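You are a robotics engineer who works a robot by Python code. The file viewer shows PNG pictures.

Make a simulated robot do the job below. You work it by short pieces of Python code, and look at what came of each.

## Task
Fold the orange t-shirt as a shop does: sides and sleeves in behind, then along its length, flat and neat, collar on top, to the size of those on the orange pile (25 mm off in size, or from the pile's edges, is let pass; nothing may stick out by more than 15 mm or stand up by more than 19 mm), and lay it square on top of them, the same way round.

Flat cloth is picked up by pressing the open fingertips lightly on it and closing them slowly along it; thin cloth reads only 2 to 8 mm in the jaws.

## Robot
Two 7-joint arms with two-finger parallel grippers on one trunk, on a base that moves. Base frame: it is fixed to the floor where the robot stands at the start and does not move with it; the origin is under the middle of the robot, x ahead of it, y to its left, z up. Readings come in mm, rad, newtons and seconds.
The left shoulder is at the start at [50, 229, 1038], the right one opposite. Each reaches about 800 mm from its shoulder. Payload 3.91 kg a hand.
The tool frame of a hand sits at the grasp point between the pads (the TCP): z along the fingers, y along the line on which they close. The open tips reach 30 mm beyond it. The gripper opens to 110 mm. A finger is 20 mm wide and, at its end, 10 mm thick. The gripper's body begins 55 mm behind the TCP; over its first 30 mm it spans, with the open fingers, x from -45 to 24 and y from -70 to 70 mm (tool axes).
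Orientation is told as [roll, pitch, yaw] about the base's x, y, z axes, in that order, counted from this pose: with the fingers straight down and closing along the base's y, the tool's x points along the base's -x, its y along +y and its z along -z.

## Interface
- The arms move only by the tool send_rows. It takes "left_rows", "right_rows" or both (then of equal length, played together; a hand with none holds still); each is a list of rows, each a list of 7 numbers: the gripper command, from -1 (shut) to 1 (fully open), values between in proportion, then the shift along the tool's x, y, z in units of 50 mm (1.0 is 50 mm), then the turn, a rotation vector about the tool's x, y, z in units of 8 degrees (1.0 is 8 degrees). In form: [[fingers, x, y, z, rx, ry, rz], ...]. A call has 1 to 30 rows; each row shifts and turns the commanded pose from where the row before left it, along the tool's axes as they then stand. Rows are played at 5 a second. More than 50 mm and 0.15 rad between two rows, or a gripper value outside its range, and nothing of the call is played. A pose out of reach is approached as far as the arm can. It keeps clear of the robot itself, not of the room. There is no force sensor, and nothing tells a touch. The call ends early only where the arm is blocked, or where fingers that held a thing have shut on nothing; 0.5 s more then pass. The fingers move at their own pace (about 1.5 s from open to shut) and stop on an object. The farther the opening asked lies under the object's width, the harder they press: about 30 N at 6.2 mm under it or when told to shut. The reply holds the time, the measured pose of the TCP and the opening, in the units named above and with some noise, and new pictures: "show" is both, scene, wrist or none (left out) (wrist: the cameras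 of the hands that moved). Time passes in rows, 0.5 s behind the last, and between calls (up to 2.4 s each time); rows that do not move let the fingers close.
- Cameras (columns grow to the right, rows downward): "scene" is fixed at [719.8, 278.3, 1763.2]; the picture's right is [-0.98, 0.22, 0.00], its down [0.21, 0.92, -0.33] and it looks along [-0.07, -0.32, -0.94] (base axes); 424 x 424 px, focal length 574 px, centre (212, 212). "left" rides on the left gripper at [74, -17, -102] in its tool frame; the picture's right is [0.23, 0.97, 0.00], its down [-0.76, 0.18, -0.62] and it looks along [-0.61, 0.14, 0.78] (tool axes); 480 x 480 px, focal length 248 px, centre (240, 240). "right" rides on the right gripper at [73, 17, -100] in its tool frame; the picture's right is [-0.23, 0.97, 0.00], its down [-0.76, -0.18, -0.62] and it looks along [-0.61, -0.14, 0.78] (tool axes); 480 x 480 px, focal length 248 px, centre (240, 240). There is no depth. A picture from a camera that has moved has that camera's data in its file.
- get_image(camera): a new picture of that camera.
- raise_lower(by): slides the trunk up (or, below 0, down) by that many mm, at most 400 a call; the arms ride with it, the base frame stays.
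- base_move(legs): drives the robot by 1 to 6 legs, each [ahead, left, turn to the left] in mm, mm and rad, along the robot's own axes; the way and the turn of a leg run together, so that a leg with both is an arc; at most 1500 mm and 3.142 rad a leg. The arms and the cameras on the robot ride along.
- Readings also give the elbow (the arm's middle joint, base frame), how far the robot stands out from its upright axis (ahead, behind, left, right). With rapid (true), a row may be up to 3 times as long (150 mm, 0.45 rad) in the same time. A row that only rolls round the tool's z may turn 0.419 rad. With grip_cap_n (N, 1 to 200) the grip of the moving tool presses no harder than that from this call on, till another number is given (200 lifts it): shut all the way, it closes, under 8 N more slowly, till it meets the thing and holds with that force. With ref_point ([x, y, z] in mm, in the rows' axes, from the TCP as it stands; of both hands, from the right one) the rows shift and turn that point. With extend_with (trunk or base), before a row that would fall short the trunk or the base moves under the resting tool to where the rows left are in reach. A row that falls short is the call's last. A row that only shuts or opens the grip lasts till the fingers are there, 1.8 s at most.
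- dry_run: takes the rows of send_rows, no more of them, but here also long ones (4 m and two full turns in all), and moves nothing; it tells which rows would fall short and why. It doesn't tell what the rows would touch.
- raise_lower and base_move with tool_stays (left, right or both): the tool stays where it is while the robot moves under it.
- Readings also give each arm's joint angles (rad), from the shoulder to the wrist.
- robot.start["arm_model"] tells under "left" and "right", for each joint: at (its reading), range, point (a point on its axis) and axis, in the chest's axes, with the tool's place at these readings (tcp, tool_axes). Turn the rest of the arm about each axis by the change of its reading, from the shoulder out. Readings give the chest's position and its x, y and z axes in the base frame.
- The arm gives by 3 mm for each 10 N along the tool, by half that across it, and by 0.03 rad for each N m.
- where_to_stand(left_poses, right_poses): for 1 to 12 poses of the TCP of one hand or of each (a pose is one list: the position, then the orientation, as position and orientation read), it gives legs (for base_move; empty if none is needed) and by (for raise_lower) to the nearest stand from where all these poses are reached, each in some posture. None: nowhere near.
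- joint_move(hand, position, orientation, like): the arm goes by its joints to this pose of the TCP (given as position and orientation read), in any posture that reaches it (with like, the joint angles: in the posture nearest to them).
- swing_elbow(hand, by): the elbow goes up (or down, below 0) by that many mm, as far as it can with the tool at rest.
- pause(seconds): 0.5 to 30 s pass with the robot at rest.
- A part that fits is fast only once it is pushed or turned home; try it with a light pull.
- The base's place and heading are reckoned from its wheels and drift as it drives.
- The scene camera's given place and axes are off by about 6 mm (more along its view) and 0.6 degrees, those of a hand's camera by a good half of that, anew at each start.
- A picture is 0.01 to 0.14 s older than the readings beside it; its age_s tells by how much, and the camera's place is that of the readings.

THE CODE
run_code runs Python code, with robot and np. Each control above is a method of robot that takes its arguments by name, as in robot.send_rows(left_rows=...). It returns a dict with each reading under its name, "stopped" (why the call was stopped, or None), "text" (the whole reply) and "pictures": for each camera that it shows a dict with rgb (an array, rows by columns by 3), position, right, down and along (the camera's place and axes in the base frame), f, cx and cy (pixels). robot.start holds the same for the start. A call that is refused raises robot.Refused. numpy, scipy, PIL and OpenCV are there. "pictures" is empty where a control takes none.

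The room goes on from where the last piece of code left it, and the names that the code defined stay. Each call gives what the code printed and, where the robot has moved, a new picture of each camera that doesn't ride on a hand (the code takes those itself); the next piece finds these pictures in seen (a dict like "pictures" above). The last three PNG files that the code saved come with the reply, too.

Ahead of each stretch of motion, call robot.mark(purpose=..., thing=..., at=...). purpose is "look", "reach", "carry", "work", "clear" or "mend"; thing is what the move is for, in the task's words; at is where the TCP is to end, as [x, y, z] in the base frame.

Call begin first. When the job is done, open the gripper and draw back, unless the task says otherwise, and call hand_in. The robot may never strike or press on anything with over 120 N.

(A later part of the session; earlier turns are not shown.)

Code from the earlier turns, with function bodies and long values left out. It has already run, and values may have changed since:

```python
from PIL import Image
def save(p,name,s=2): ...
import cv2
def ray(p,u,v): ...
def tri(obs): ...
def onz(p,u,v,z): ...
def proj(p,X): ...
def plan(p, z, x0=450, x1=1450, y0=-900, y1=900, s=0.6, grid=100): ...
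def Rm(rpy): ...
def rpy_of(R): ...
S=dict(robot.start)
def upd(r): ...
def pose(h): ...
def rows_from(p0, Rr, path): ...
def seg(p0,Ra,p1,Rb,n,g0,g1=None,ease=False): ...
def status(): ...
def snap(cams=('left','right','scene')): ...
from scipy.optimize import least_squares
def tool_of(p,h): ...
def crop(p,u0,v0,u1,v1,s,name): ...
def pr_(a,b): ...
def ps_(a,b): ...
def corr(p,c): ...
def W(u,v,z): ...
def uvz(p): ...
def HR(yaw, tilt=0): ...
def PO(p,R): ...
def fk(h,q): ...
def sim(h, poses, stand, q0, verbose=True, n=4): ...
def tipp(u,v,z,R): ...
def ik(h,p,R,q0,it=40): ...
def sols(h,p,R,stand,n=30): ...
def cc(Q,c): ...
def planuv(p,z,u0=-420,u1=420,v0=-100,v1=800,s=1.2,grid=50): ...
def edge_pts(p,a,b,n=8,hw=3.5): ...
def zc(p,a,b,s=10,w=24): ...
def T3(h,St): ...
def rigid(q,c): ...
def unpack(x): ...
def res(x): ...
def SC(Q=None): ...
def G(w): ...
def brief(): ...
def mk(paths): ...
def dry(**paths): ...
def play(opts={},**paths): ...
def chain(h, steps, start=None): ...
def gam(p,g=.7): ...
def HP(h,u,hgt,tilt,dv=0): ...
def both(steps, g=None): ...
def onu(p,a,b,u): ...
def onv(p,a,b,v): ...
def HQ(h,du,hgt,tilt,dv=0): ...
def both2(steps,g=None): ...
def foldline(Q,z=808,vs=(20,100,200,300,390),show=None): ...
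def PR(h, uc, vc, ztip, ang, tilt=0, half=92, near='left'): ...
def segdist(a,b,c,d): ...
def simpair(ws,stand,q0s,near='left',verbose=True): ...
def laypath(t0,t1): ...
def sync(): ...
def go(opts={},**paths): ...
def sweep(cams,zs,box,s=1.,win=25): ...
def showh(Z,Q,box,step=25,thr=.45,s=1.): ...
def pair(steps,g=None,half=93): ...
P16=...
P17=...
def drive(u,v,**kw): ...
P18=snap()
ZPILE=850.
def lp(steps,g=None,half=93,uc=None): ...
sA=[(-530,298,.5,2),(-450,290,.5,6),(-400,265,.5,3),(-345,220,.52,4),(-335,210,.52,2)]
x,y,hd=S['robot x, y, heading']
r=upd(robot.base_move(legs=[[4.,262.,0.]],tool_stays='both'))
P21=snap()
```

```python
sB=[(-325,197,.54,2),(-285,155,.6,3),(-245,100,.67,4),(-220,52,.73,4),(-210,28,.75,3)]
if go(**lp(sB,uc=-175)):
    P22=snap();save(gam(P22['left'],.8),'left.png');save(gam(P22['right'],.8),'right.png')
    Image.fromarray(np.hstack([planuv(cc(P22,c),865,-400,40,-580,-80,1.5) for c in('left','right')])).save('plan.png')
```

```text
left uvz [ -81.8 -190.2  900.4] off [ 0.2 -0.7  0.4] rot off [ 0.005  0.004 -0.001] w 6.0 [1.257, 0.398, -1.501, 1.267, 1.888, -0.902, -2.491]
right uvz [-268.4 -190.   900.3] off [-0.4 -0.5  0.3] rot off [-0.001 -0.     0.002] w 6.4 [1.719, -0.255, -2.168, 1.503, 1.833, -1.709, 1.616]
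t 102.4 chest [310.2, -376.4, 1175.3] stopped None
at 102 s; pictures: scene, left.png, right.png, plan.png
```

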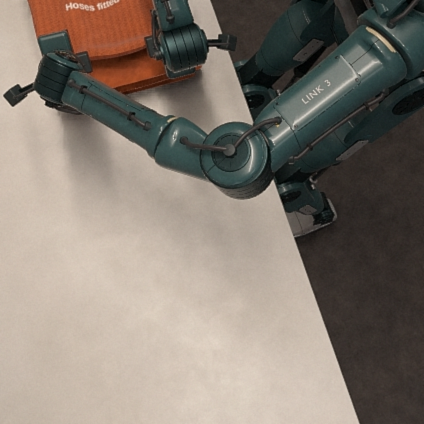

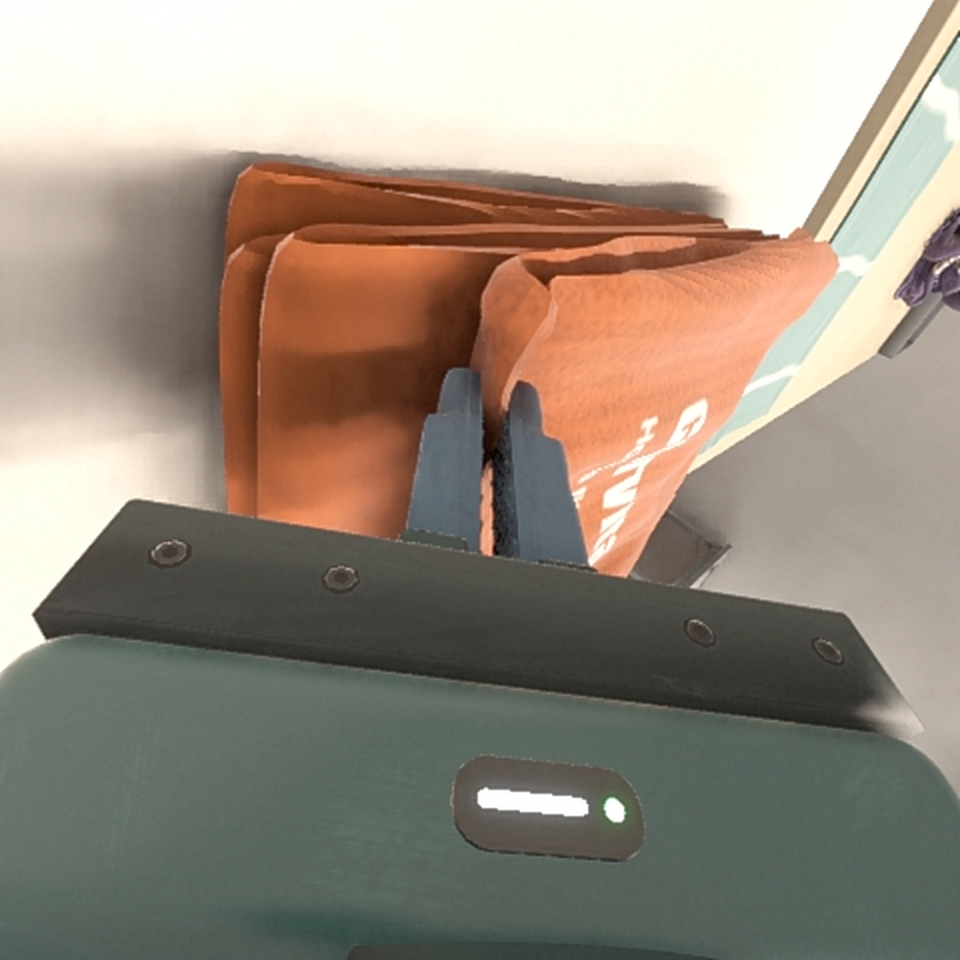

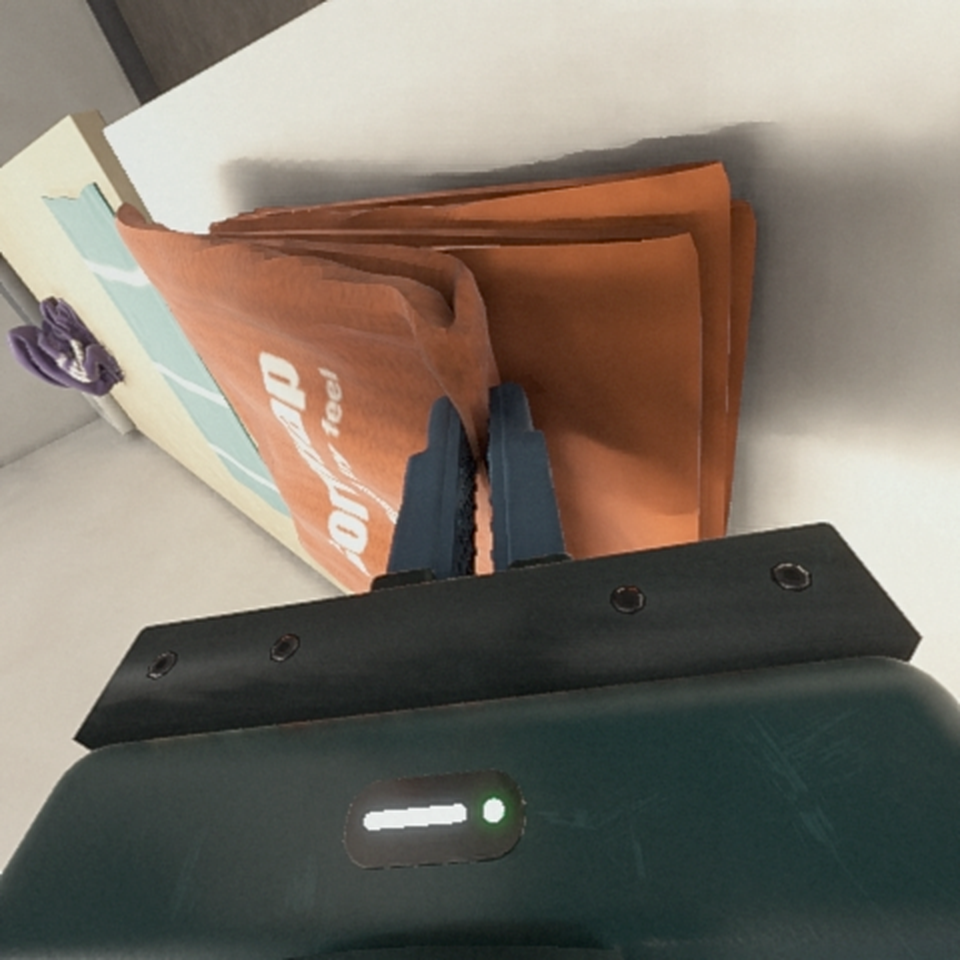

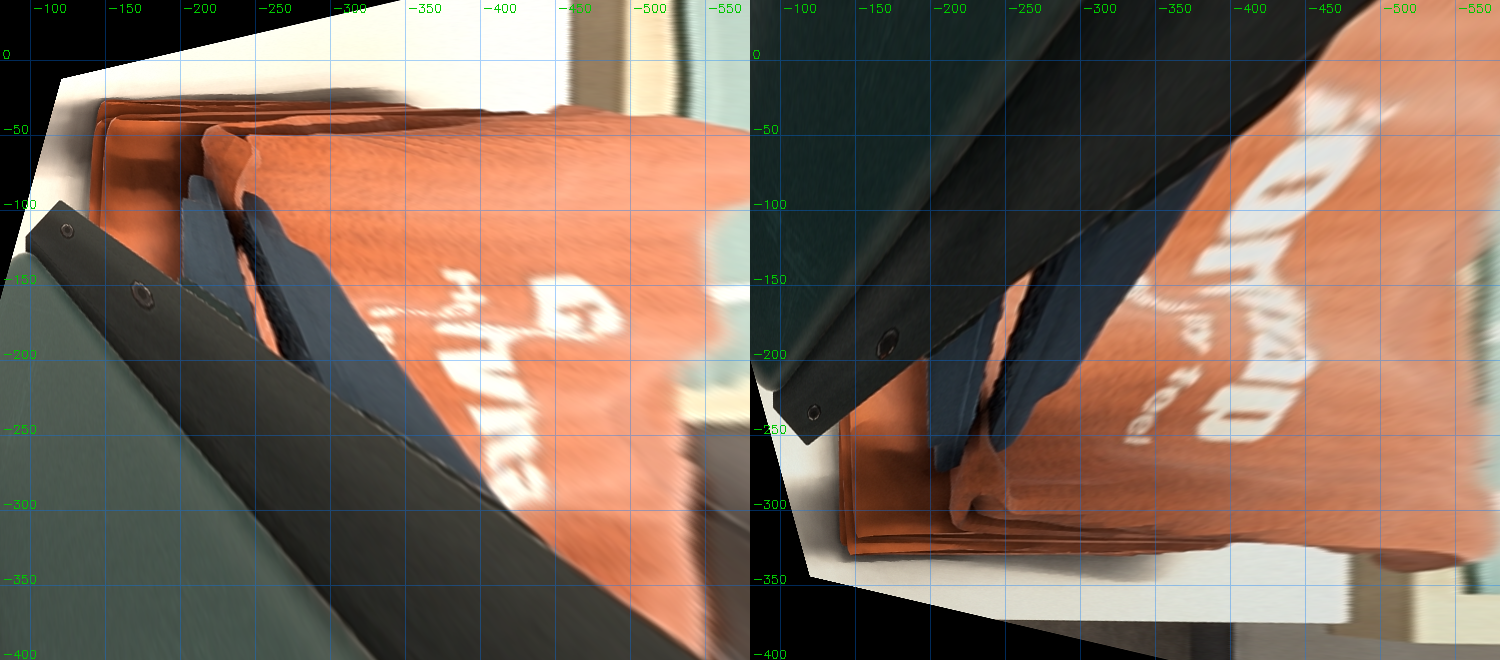

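```python
l22,r22=cc(P22,'left'),cc(P22,'right')
for zz in(845,850):
    print('pile fold L',[uvz(onz(l22,a/2,b/2,zz)).round(0) for a,b in[(275,255),(259,400),(258,510)]],'R',[uvz(onz(r22,a/2,b/2,zz)).round(0) for a,b in[(692,236),(700,350),(698,530)]])
# loop apex in the jaws, on the finger's near face
for h,c,ab in(('left',l22,(488,455)),('right',r22,(481,465))):
    p,R=pose(h);o,d=ray(c,ab[0]/2,ab[1]/2);t=((p+R[:,0]*10-o)@R[:,0])/(d@R[:,0]);print(h,'loop end in tool',(R.T@(o+d*t-p)).round(1))
crop(gam(P22['scene']),20,0,230,120,5,'scene.png')
crop(gam(P22['left']),270,170,390,300,7,'left.png');crop(gam(P22['right']),100,160,230,300,7,'right.png')
```

```text
pile fold L [array([ -49., -163.,  845.]), array([ -88., -157.,  845.]), array([-129., -155.,  845.])] R [array([-312., -161.,  845.]), array([-284., -158.,  845.]), array([-218., -155.,  845.])]
pile fold L [array([ -48., -160.,  850.]), array([ -85., -155.,  850.]), array([-124., -153.,  850.])] R [array([-313., -159.,  850.]), array([-286., -156.,  850.]), array([-223., -153.,  850.])]
left loop end in tool [ 10.   -0.7 -10.8]
right loop end in tool [10.   1.6 -7.4]
at 102 s; pictures: scene.png, left.png, right.png
```

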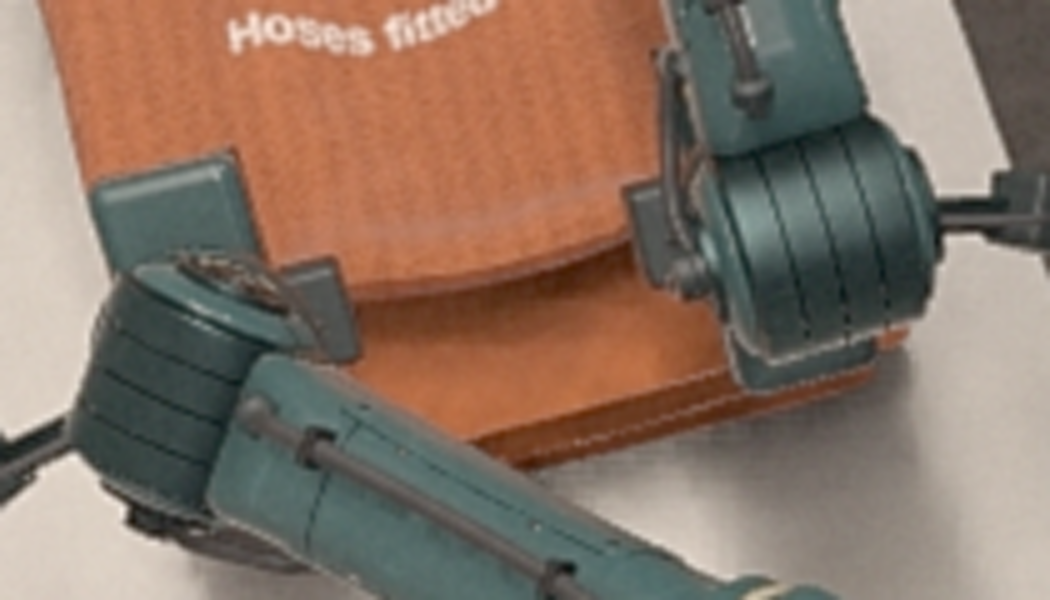

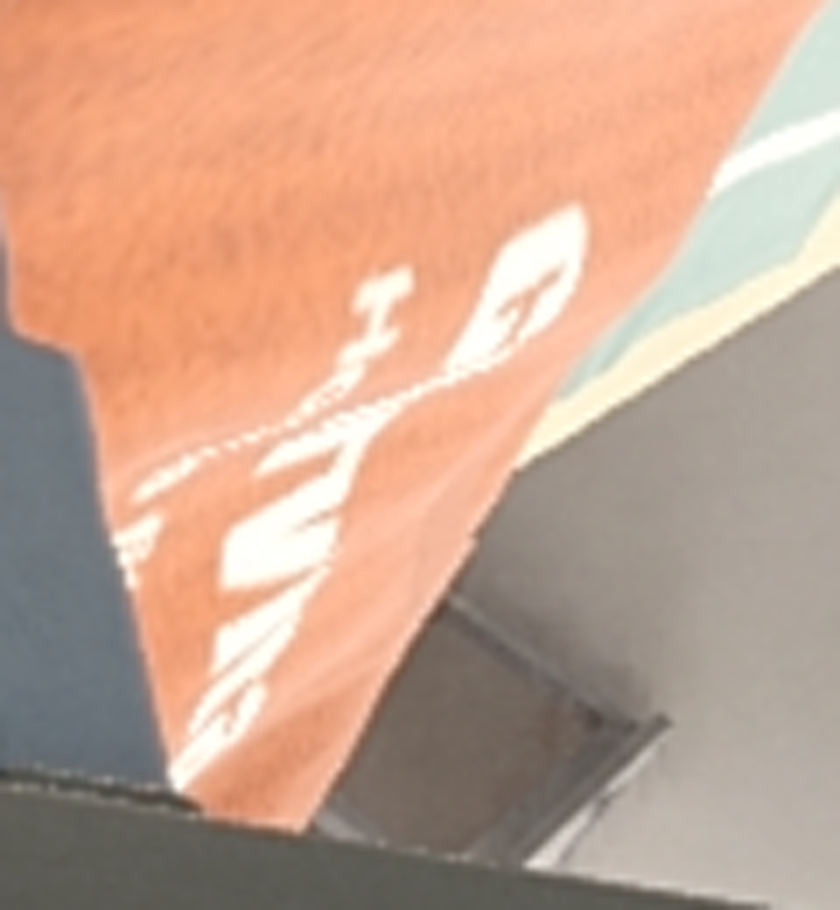

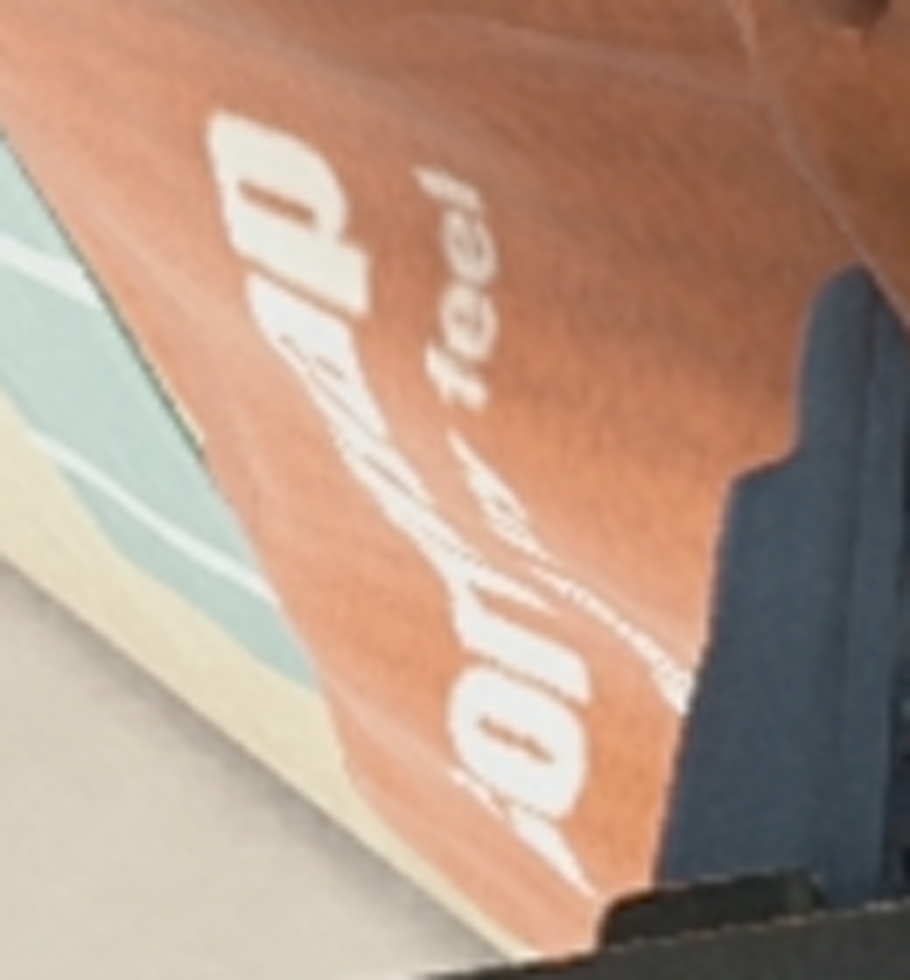

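```python
s22=SC(P22)
for zz in(848,):print('scene pile fold',[uvz(onz(s22,20+a/5,b/5,zz)).round(0) for a,b in[(470,440),(720,365)]])
print('scene my fold',[uvz(onz(s22,20+a/5,b/5,895)).round(0) for a,b in[(360,302),(480,292),(625,238)]])
x,e=tri([(s22,20+232/5,52/5),(l22,270+358/7,170+288/7)]);print('H',uvz(x),e)
x,e=tri([(l22,270+175/7,170+785/7),(r22,100+215/7,160+115/7)]);print('p?',uvz(x),e)
x,e=tri([(l22,270+260/7,170+470/7),(r22,100+585/7,160+690/7)]);print('r',uvz(x),e)
x,e=tri([(l22,270+225/7,170+585/7),(r22,100+545/7,160+600/7)]);print('v',uvz(x),e)
for a,b in[(838,262),(808,232)]:print('far corner',[uvz(onz(l22,a/2,b/2,zz)).round(0) for zz in(860,875,890)])
for a,b in[(120,207),(118,228)]:print('near corner',[uvz(onz(r22,a/2,b/2,zz)).round(0) for zz in(860,875,890)])
```

```text
scene pile fold [array([-152., -143.,  848.]), array([-247., -148.,  848.])]
scene my fold [array([-129., -177.,  895.]), array([-170., -170.,  895.]), array([-224., -177.,  895.])]
H [-105.057 -299.566  891.5  ] [2.1, 2.1]
p? [-264.151 -382.872  875.8  ] [0.3, 0.3]
r [-160.871 -343.004  877.5  ] [1.5, 1.5]
v [-183.023 -341.539  879.4  ] [0.6, 0.6]
far corner [array([ -53., -612.,  860.]), array([ -47., -540.,  875.]), array([ -40., -468.,  890.])]
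far corner [array([ -33., -494.,  860.]), array([ -29., -438.,  875.]), array([ -26., -383.,  890.])]
near corner [array([-340., -555.,  860.]), array([-341., -491.,  875.]), array([-343., -426.,  890.])]
near corner [array([-327., -595.,  860.]), array([-330., -525.,  875.]), array([-334., -455.,  890.])]
at 102 s; pictures: none, as the robot has not moved
```

```python
AF=-np.pi+.016
fin=[(-176,-199,ZPILE+20,AF,.75,3),(-176,-191,ZPILE+17,AF,.75,2)]
if go(**pair(fin,half=93)):
    P23=snap();save(gam(P23['left'],.8),'left.png');save(gam(P23['right'],.8),'right.png');crop(gam(P23['scene']),20,0,230,120,5,'scene.png')
```

```text
left uvz [ -83.5 -171.3  892.3] off [-0.1 -2.3  3.3] rot off [-0.009 -0.001 -0.   ] w 6.4 [1.225, 0.454, -1.487, 1.3, 1.89, -0.885, -2.515]
right uvz [-268.9 -173.3  890.8] off [ 0.5 -1.3  1.8] rot off [-0.006 -0.001 -0.   ] w 6.9 [1.649, -0.29, -2.138, 1.426, 1.782, -1.759, 1.604]
t 103.7 chest [309.7, -376.8, 1175.1] stopped None
at 104 s; pictures: scene, left.png, right.png, scene.png
```

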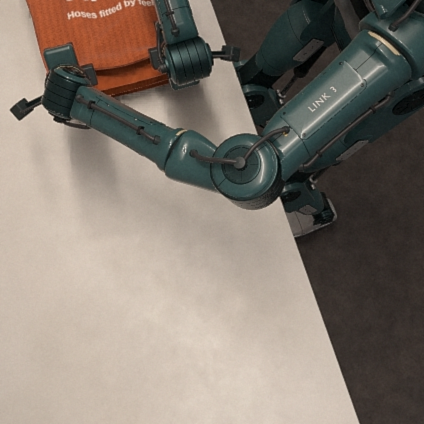

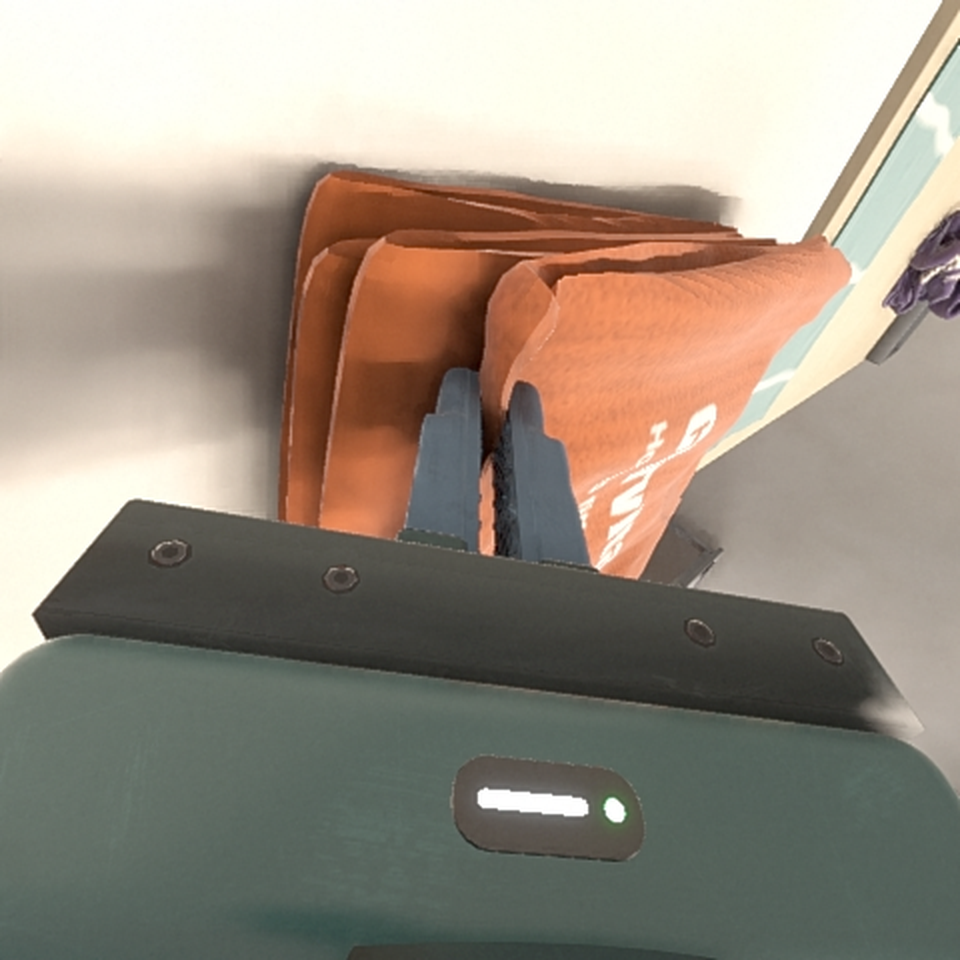

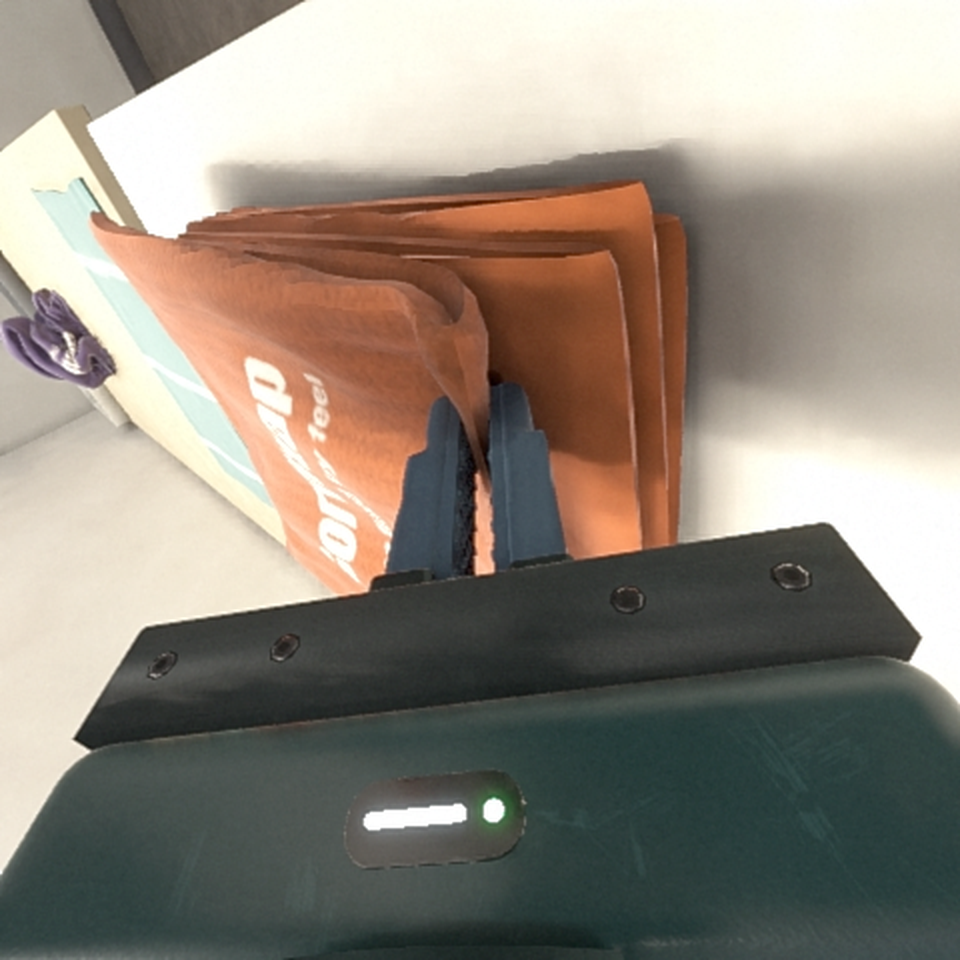

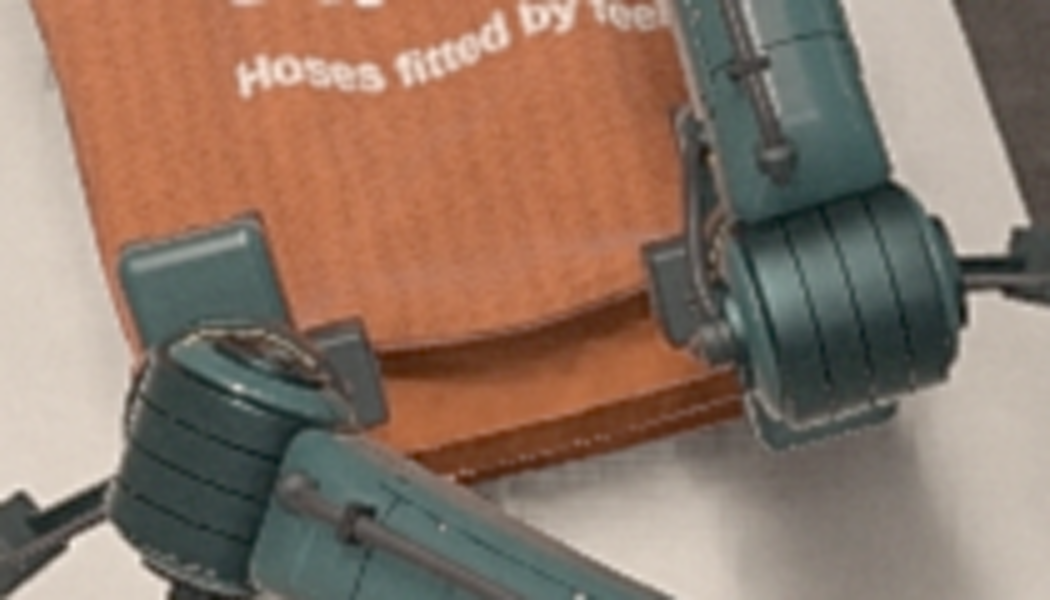

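```python
fin=[(-176,-186,ZPILE+25,AF,.75,2),(-176,-171,ZPILE+25,AF,.75,3)]
if go(**pair(fin,half=93)):
    P24=snap();save(gam(P24['left'],.8),'left.png');save(gam(P24['right'],.8),'right.png');crop(gam(P24['scene']),20,0,230,120,5,'scene.png')
```

```text
left uvz [ -83.5 -149.5  897.3] off [-0.2 -0.4  0.3] rot off [0.003 0.002 0.002] w 6.0 [1.243, 0.508, -1.496, 1.333, 1.909, -0.902, -2.527]
right uvz [-269.1 -152.1  897. ] off [ 0.3 -0.   0. ] rot off [ 0.001  0.    -0.   ] w 6.4 [1.642, -0.339, -2.115, 1.358, 1.794, -1.784, 1.587]
t 105.1 chest [310.2, -376.5, 1175.6] stopped None
at 105 s; pictures: scene, left.png, right.png, scene.png
```

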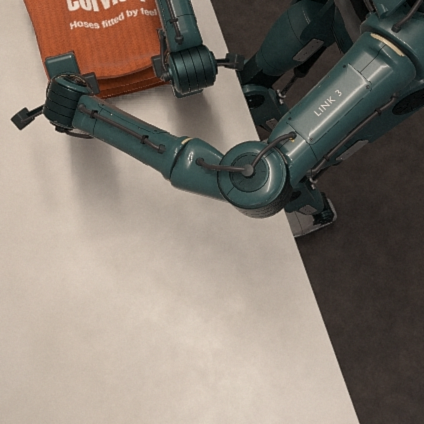

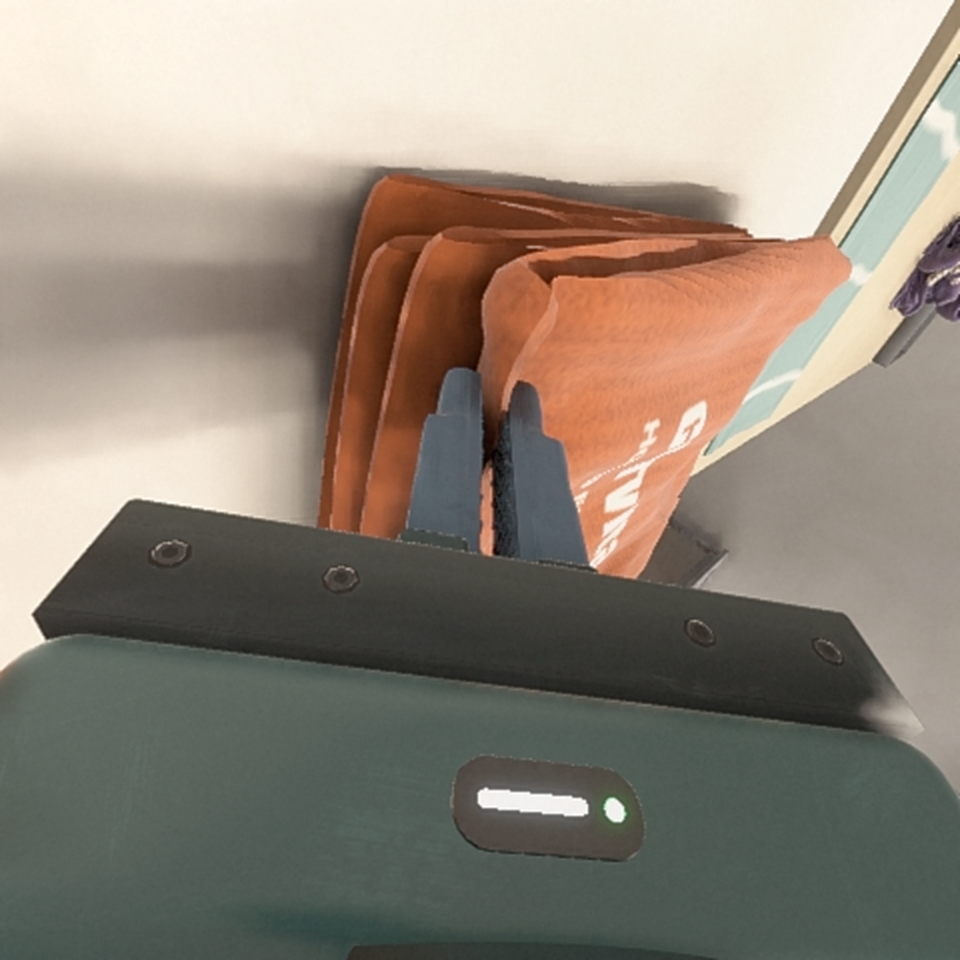

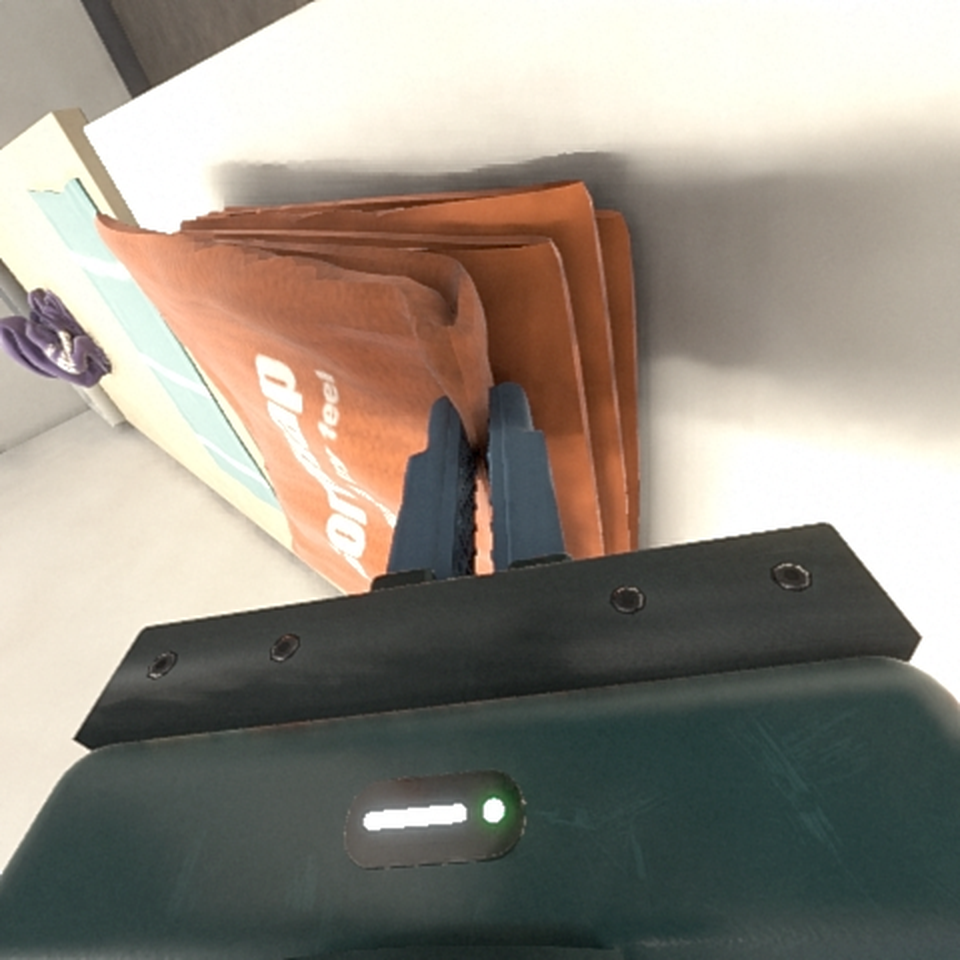

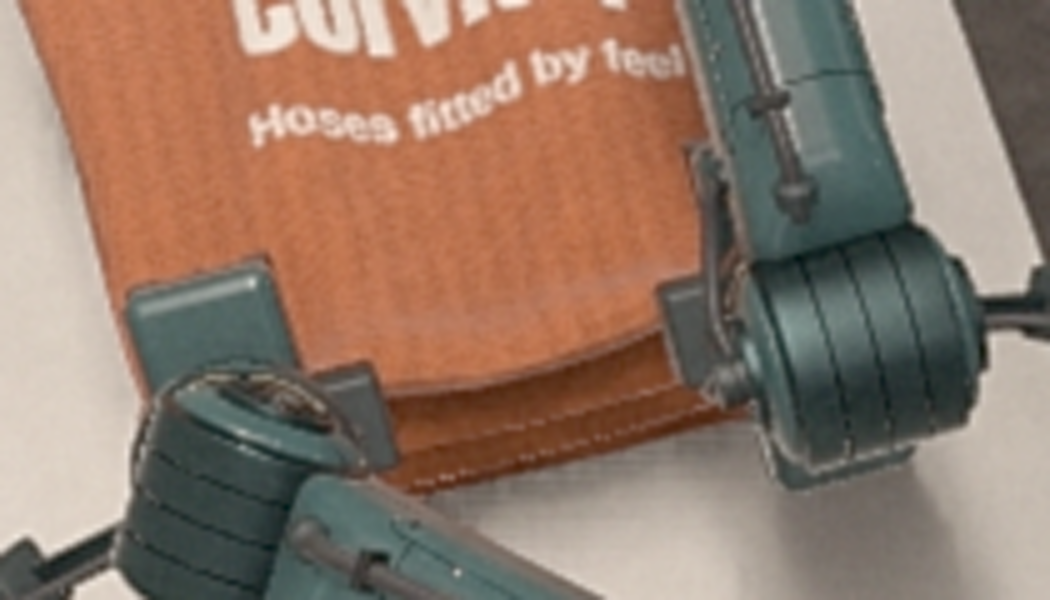

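```python
def rel(h):
    st=[(G(24),*PR(h,-176,-171,ZPILE+29,AF,.75,93),3),(None,None,None,1),(None,*PR(h,-176,-150,ZPILE+33,AF,.7,93),2),(None,*PR(h,-176,-124,ZPILE+42,AF,.55,93),3),(G(40),*PR(h,-180,-112,ZPILE+85,AF,.35,95),2),(G(80),*PR(h,-190,-150,ZPILE+175,-np.pi,.1,102),3)]
    end={'left':(W(-95,-215,1130),HR(np.pi)),'right':(W(-315,-290,1130),HR(0))}[h]
    return chain(h,st+[(G(110),*end,4)])
robot.mark(purpose='clear',thing='orange t-shirt',at=[float(a) for a in W(-95,-215,1130)])
if go(left=rel('left'),right=rel('right')):
    P25=snap();save(gam(P25['left'],.9),'left.png');save(gam(P25['right'],.9),'right.png')
    Image.fromarray(np.hstack([planuv(cc(P25,c),875,-400,40,-580,-80,1.5) for c in('left','right')])).save('plan.png')
```

```text
left uvz [ -94.3 -215.3 1130.4] off [ 0.7 -0.3  0.4] rot off [-0.002  0.003  0.002] w 109.9 [1.883, -0.038, -1.602, 0.93, 1.852, -1.723, -2.14]
right uvz [-315.5 -289.6 1130.7] off [-0.5  0.4  0.7] rot off [ 0.002  0.    -0.003] w 109.9 [2.002, 0.7, -1.475, 2.201, 2.059, -1.667, 1.529]
t 109.8 chest [310.0, -376.4, 1175.1] stopped None
at 110 s; pictures: scene, left.png, right.png, plan.png
```

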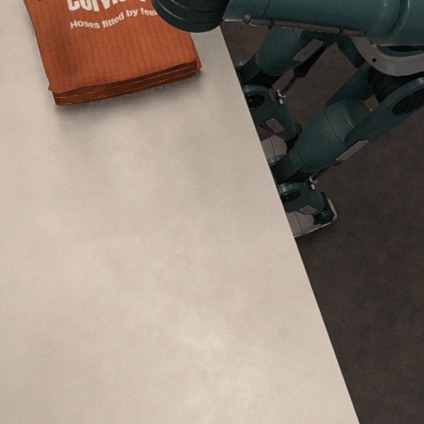

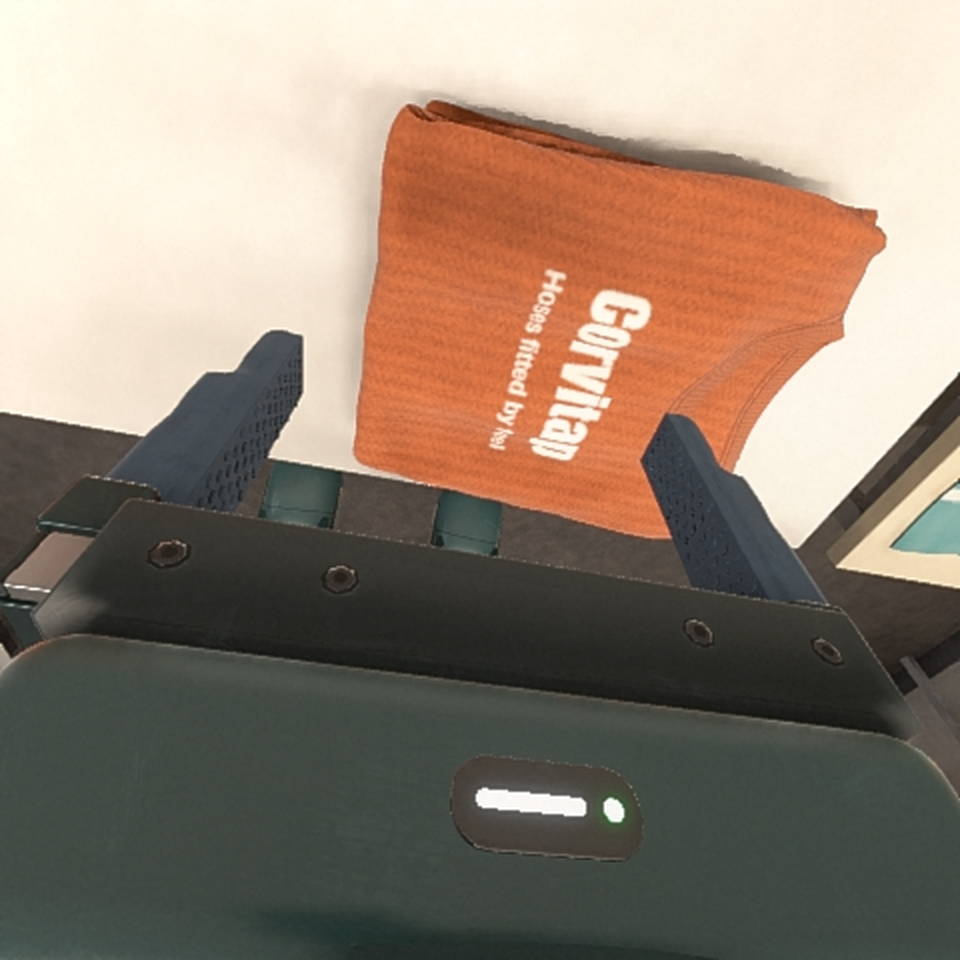

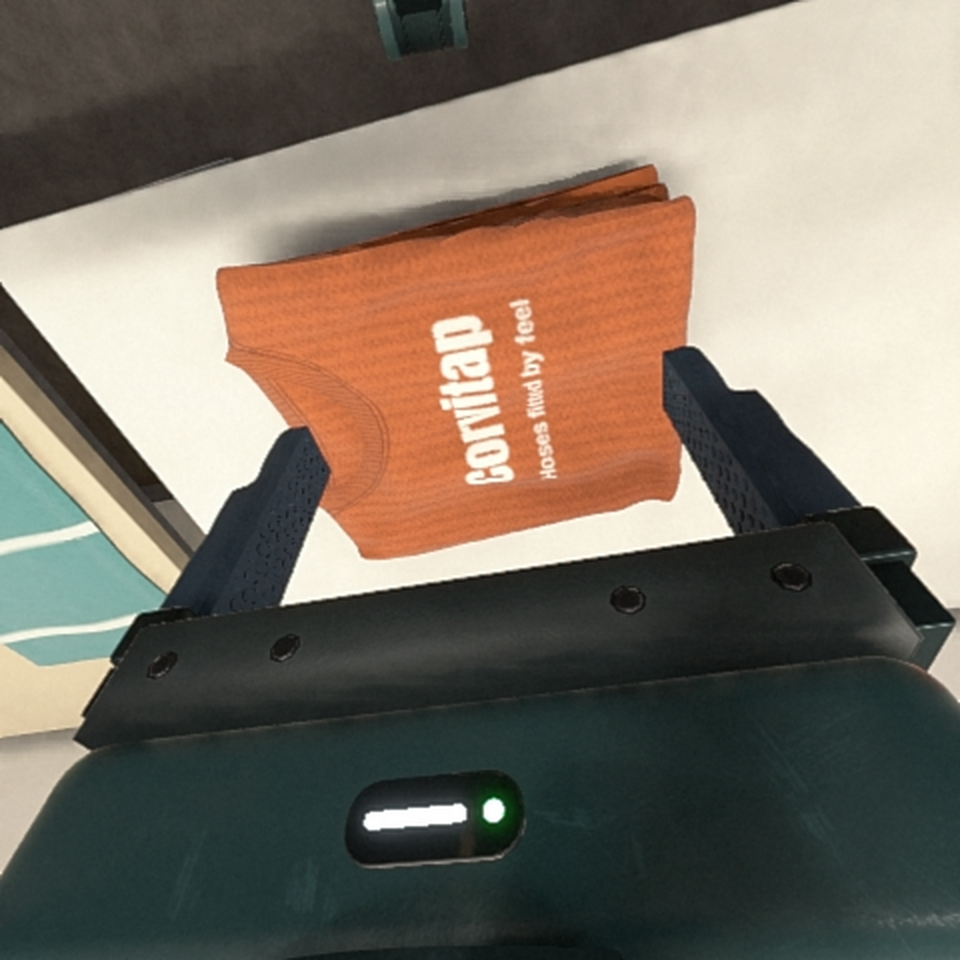

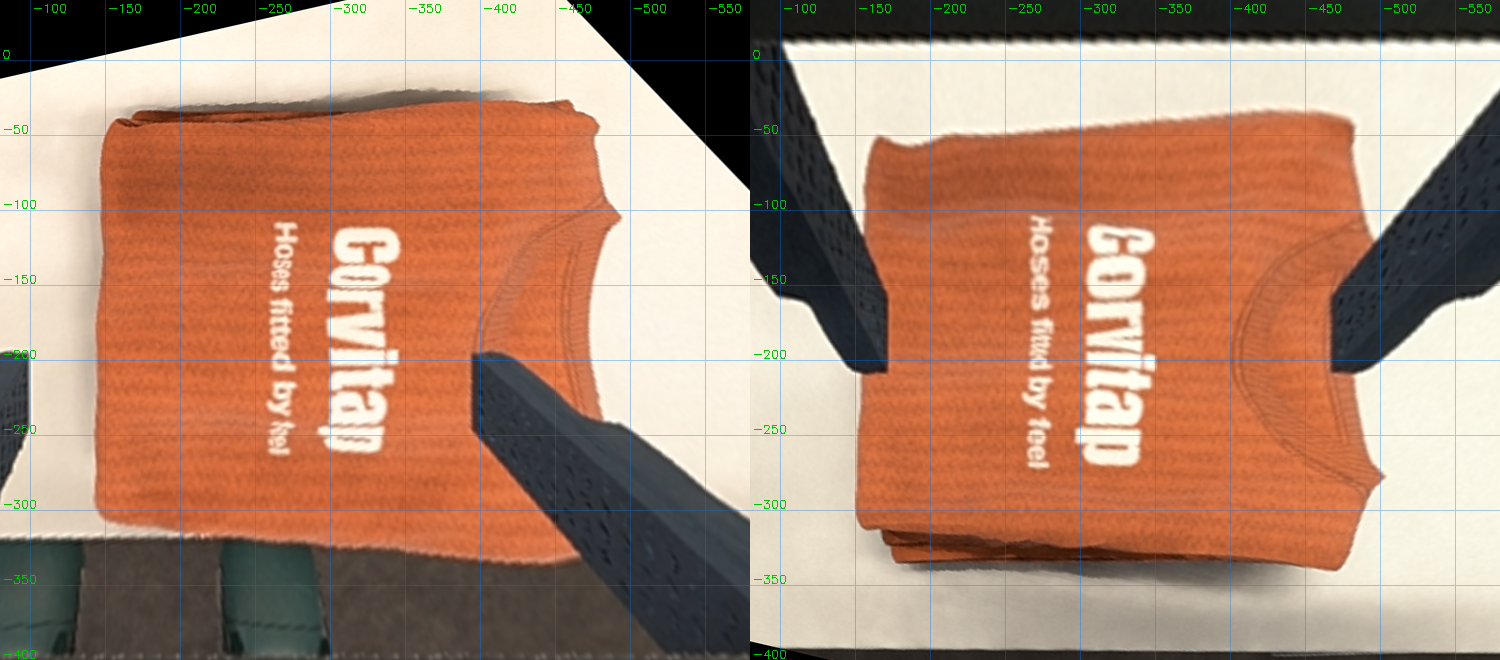

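```python
def avgsnap(n=6,cams=('left','right','scene')):
    Qs=[snap(cams) for i in range(n)];Q={}
    for c in cams:
        Q[c]=dict(Qs[-1][c]);Q[c]['rgb']=np.mean([q[c]['rgb'] for q in Qs],0).round().astype(np.uint8)
        for k in('position','right','down','along'):Q[c][k]=np.mean([q[c][k] for q in Qs],0)
    return Q
P25=avgsnap()
crop(gam(P25['left'],.9),170,35,455,285,4,'left.png');crop(gam(P25['right'],.9),95,65,365,295,4,'right.png');crop(gam(P25['scene']),20,0,230,120,5,'scene.png')
```

```text
at 110 s; pictures: left.png, right.png, scene.png
```

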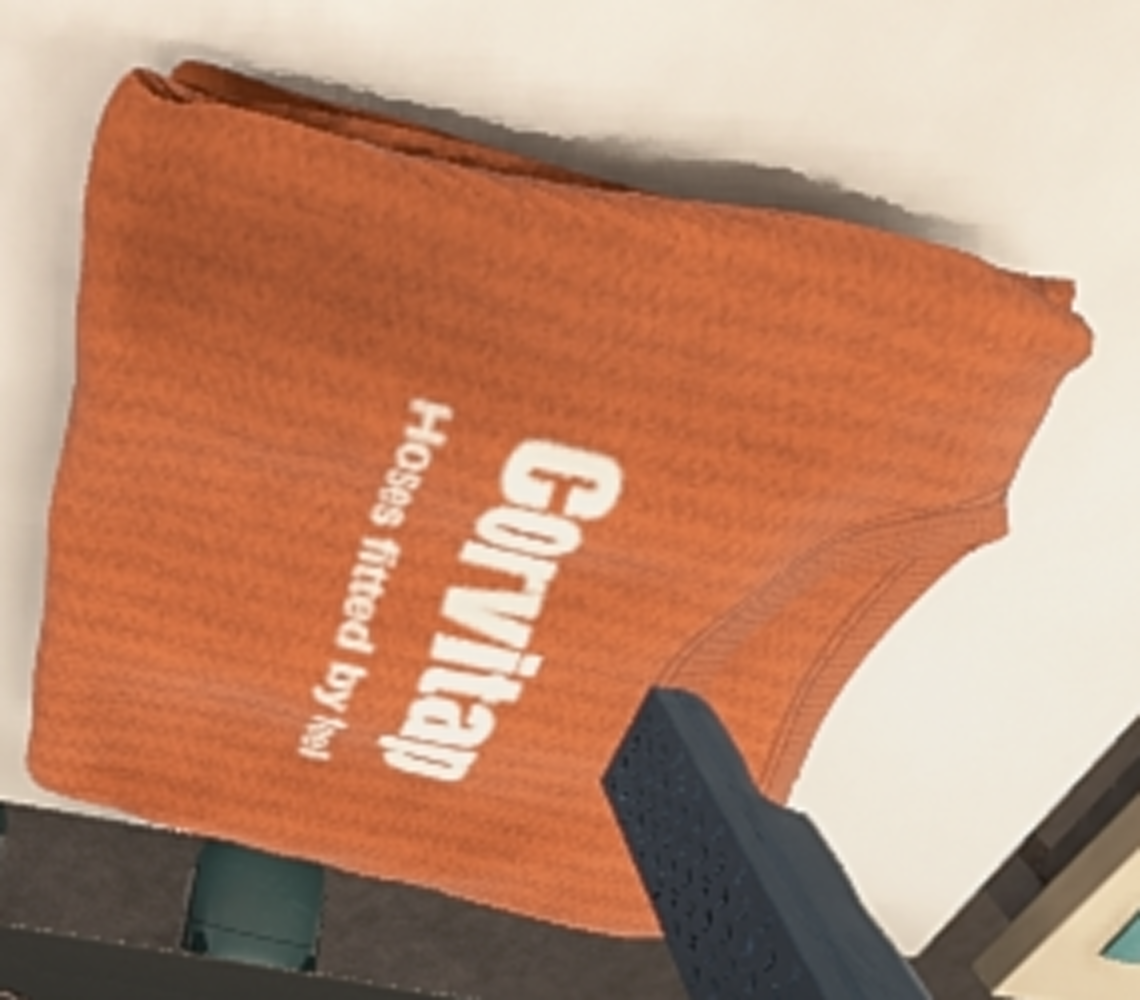

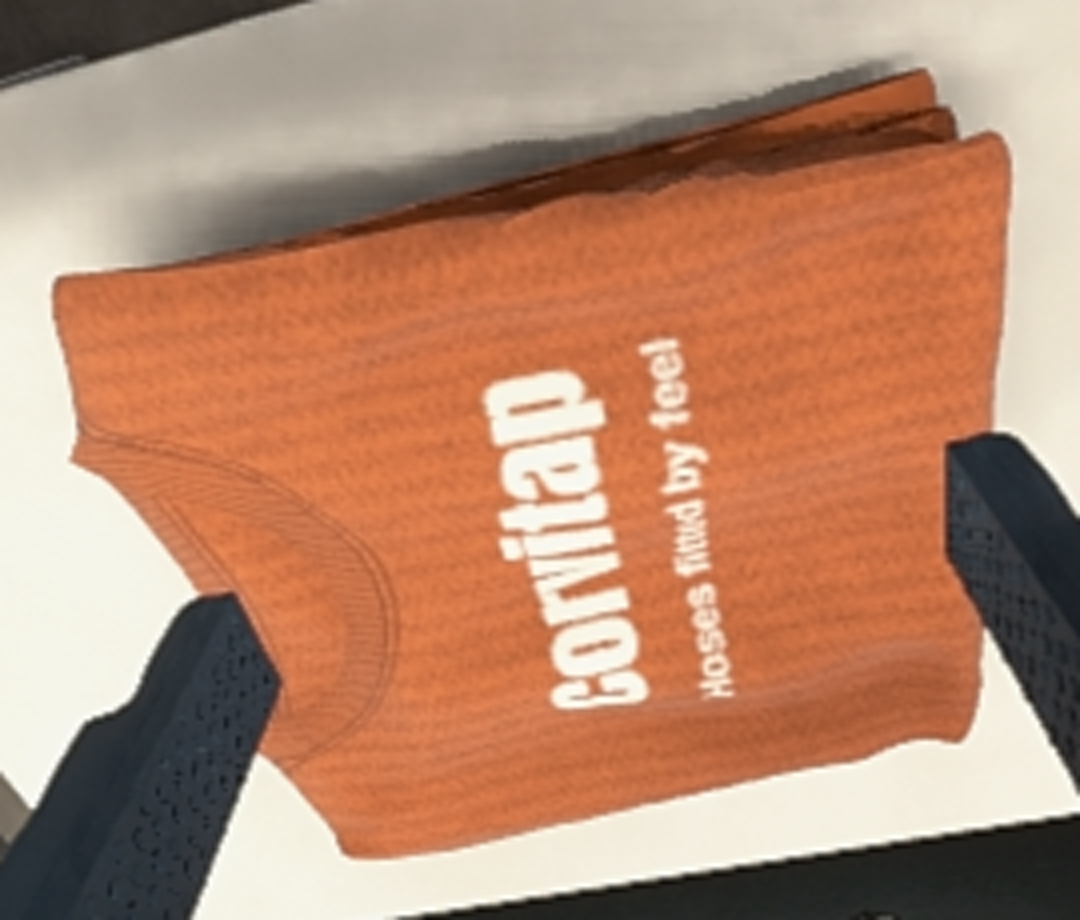

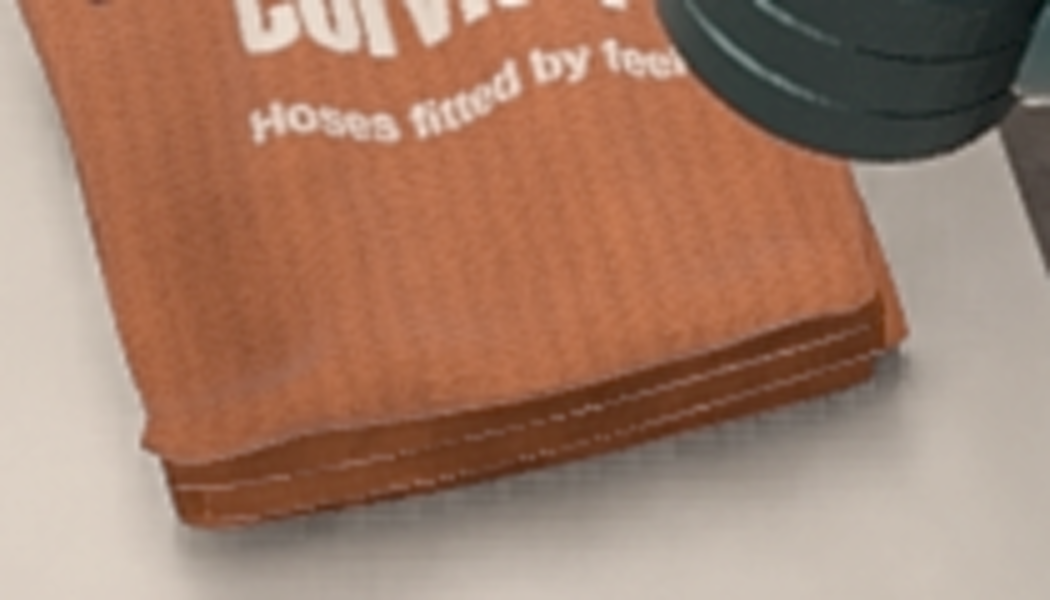

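```python
l25,r25=cc(P25,'left'),cc(P25,'right')
Lx=lambda a,b:(170+a/4,35+b/4);Rx=lambda a,b:(95+a/4,65+b/4)
ft={'H bot':((411,401),(727,697)),'H top':((452,408),(700,699)),'l end':((298,755),(678,341)),'p desc':((382,740),(607,418)),'i dot':((543,668),(501,554)),'y desc':((312,697),(707,470)),'f top':((399,545),(676,566)),
'far neck base':((1004,488),(287,769)),'far sh':((1092,340),(343,853)),'fold far':((137,70),(961,742)),'fold near':((32,778),(998,133))}
def fitoff(ft,l,r,Lx,Rx,keys=None):
    def e(c):
        r2=corr(r,c);out=[]
        for k,(a,b) in ft.items():
            if keys and k not in keys:continue
            o1,d1=ray(l,*Lx(*a));o2,d2=ray(r2,*Rx(*b));n=np.cross(d1,d2);out.append((o2-o1)@n/np.linalg.norm(n))
        return np.r_[out,c/[3,3,3,.006,.006,.006]]
    return corr(r,least_squares(e,np.zeros(6),loss='soft_l1').x)
r25b=fitoff(ft,l25,r25,Lx,Rx)
for k,(a,b) in ft.items():
    x,e=tri([(l25,*Lx(*a)),(r25b,*Rx(*b))]);print(k,uvz(x).round(0),e)
box=(-350,-20,-510,-130)
Z,Q=sweep([l25,r25b],np.arange(850,910,1.),box,win=21);showh(Z,Q,box,step=20,thr=.5)
```

```text
H bot [-108. -263.  881.] [1.8, 1.8]
H top [-107. -277.  879.] [0.6, 0.6]
l end [-268. -260.  868.] [0.2, 0.2]
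p desc [-247. -292.  875.] [0.8, 0.8]
i dot [-199. -348.  874.] [0.3, 0.3]
y desc [-225. -257.  889.] [1.0, 1.0]
f top [-167. -277.  858.] [0.3, 0.3]
far neck base [ -93. -493.  860.] [0.6, 0.6]
far sh [ -40. -480.  872.] [0.4, 0.4]
fold far [ -40. -156.  865.] [0.6, 0.6]
fold near [-310. -145.  865.] [0.6, 0.6]
   v -140 -160 -180 -200 -220 -240 -260 -280 -300 -320 -340 -360 -380 -400 -420 -440 -460 -480 -500
 -30  863    .  853  858  859  856  857  859  862  860  858  857  860  864  870  870  869  875  869
 -50  861  862  856    .    .  863    .  878  878  879    .  881  894    .  852  868  877  873  868
 -70    .  861  866  869  873  875  876  877  877  875  874  874  861  875  850  852  884  880  867
 -90    .  870  866  868  883  884  874  885  872  872  872  872  884  887  876  873  890  867  855
-110    .    .  864    .  865  879  881  881  880  878  876  906  908  879  876    .  866    .    .
-130    .    .  876  875    .  850  881  880  881  881  882  881  882  881    .    .    .    .    .
-150    .    .    .    .    .  903  864  865  868    .  871  850  901  878    .    .    .    .    .
-170    .    .  864  863  863  863  863  863  865  866  869  871  874  874    .  860    .    .    .
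-190    .    .  854  889    .  901  872  872  887  874  873  872    .    .    .  860    .    .    .
-210  850    .  860  904  850  851  878  878  877  875  873  870  870    .    .    .    .  850  860
-230  861  875  875  904  905  852  880  879  877  876  875  873    .    .    .    .    .  856  866
-250  863  874  902  902  891  892  876  875  873  861  874  903  903    .    .    .    .    .    .
-270  866  874  868  867  867  868  867  867  866  867  867  866  866    .    .    .    .    .    .
-290  868  874    .  907    .    .    .    .    .    .    .    .  906    .    .    .    .    .    .
-310  866    .  879  878  877  873  874  874  878  880  883  900  879  879  864    .    .    .    .
-330  850    .  874  875    .    .    .    .  876  874  873  875  877  878  879    .    .    .    .
at 110 s; pictures: none, as the robot has not moved
```

```python
RS=HR(np.pi/2)
robot.mark(purpose='mend',thing='orange t-shirt',at=[float(a) for a in W(-186,-400,895)])
pr_=chain('right',[(G(110),W(-200,-400,1000),HR(np.pi/2-.15),10,True),(None,W(-186,-400,930),RS,3)])
pl_=chain('left',[(G(110),W(-90,-130,1140),HR(np.pi-.5,0),8,True)])
print(robot.dry_run(**mk(dict(right=pr_)))['text']);print(robot.dry_run(**mk(dict(right=pr_,left=pl_)))['text'])
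```

```text
every row is in reach
every row is in reach
at 110 s; pictures: scene
```

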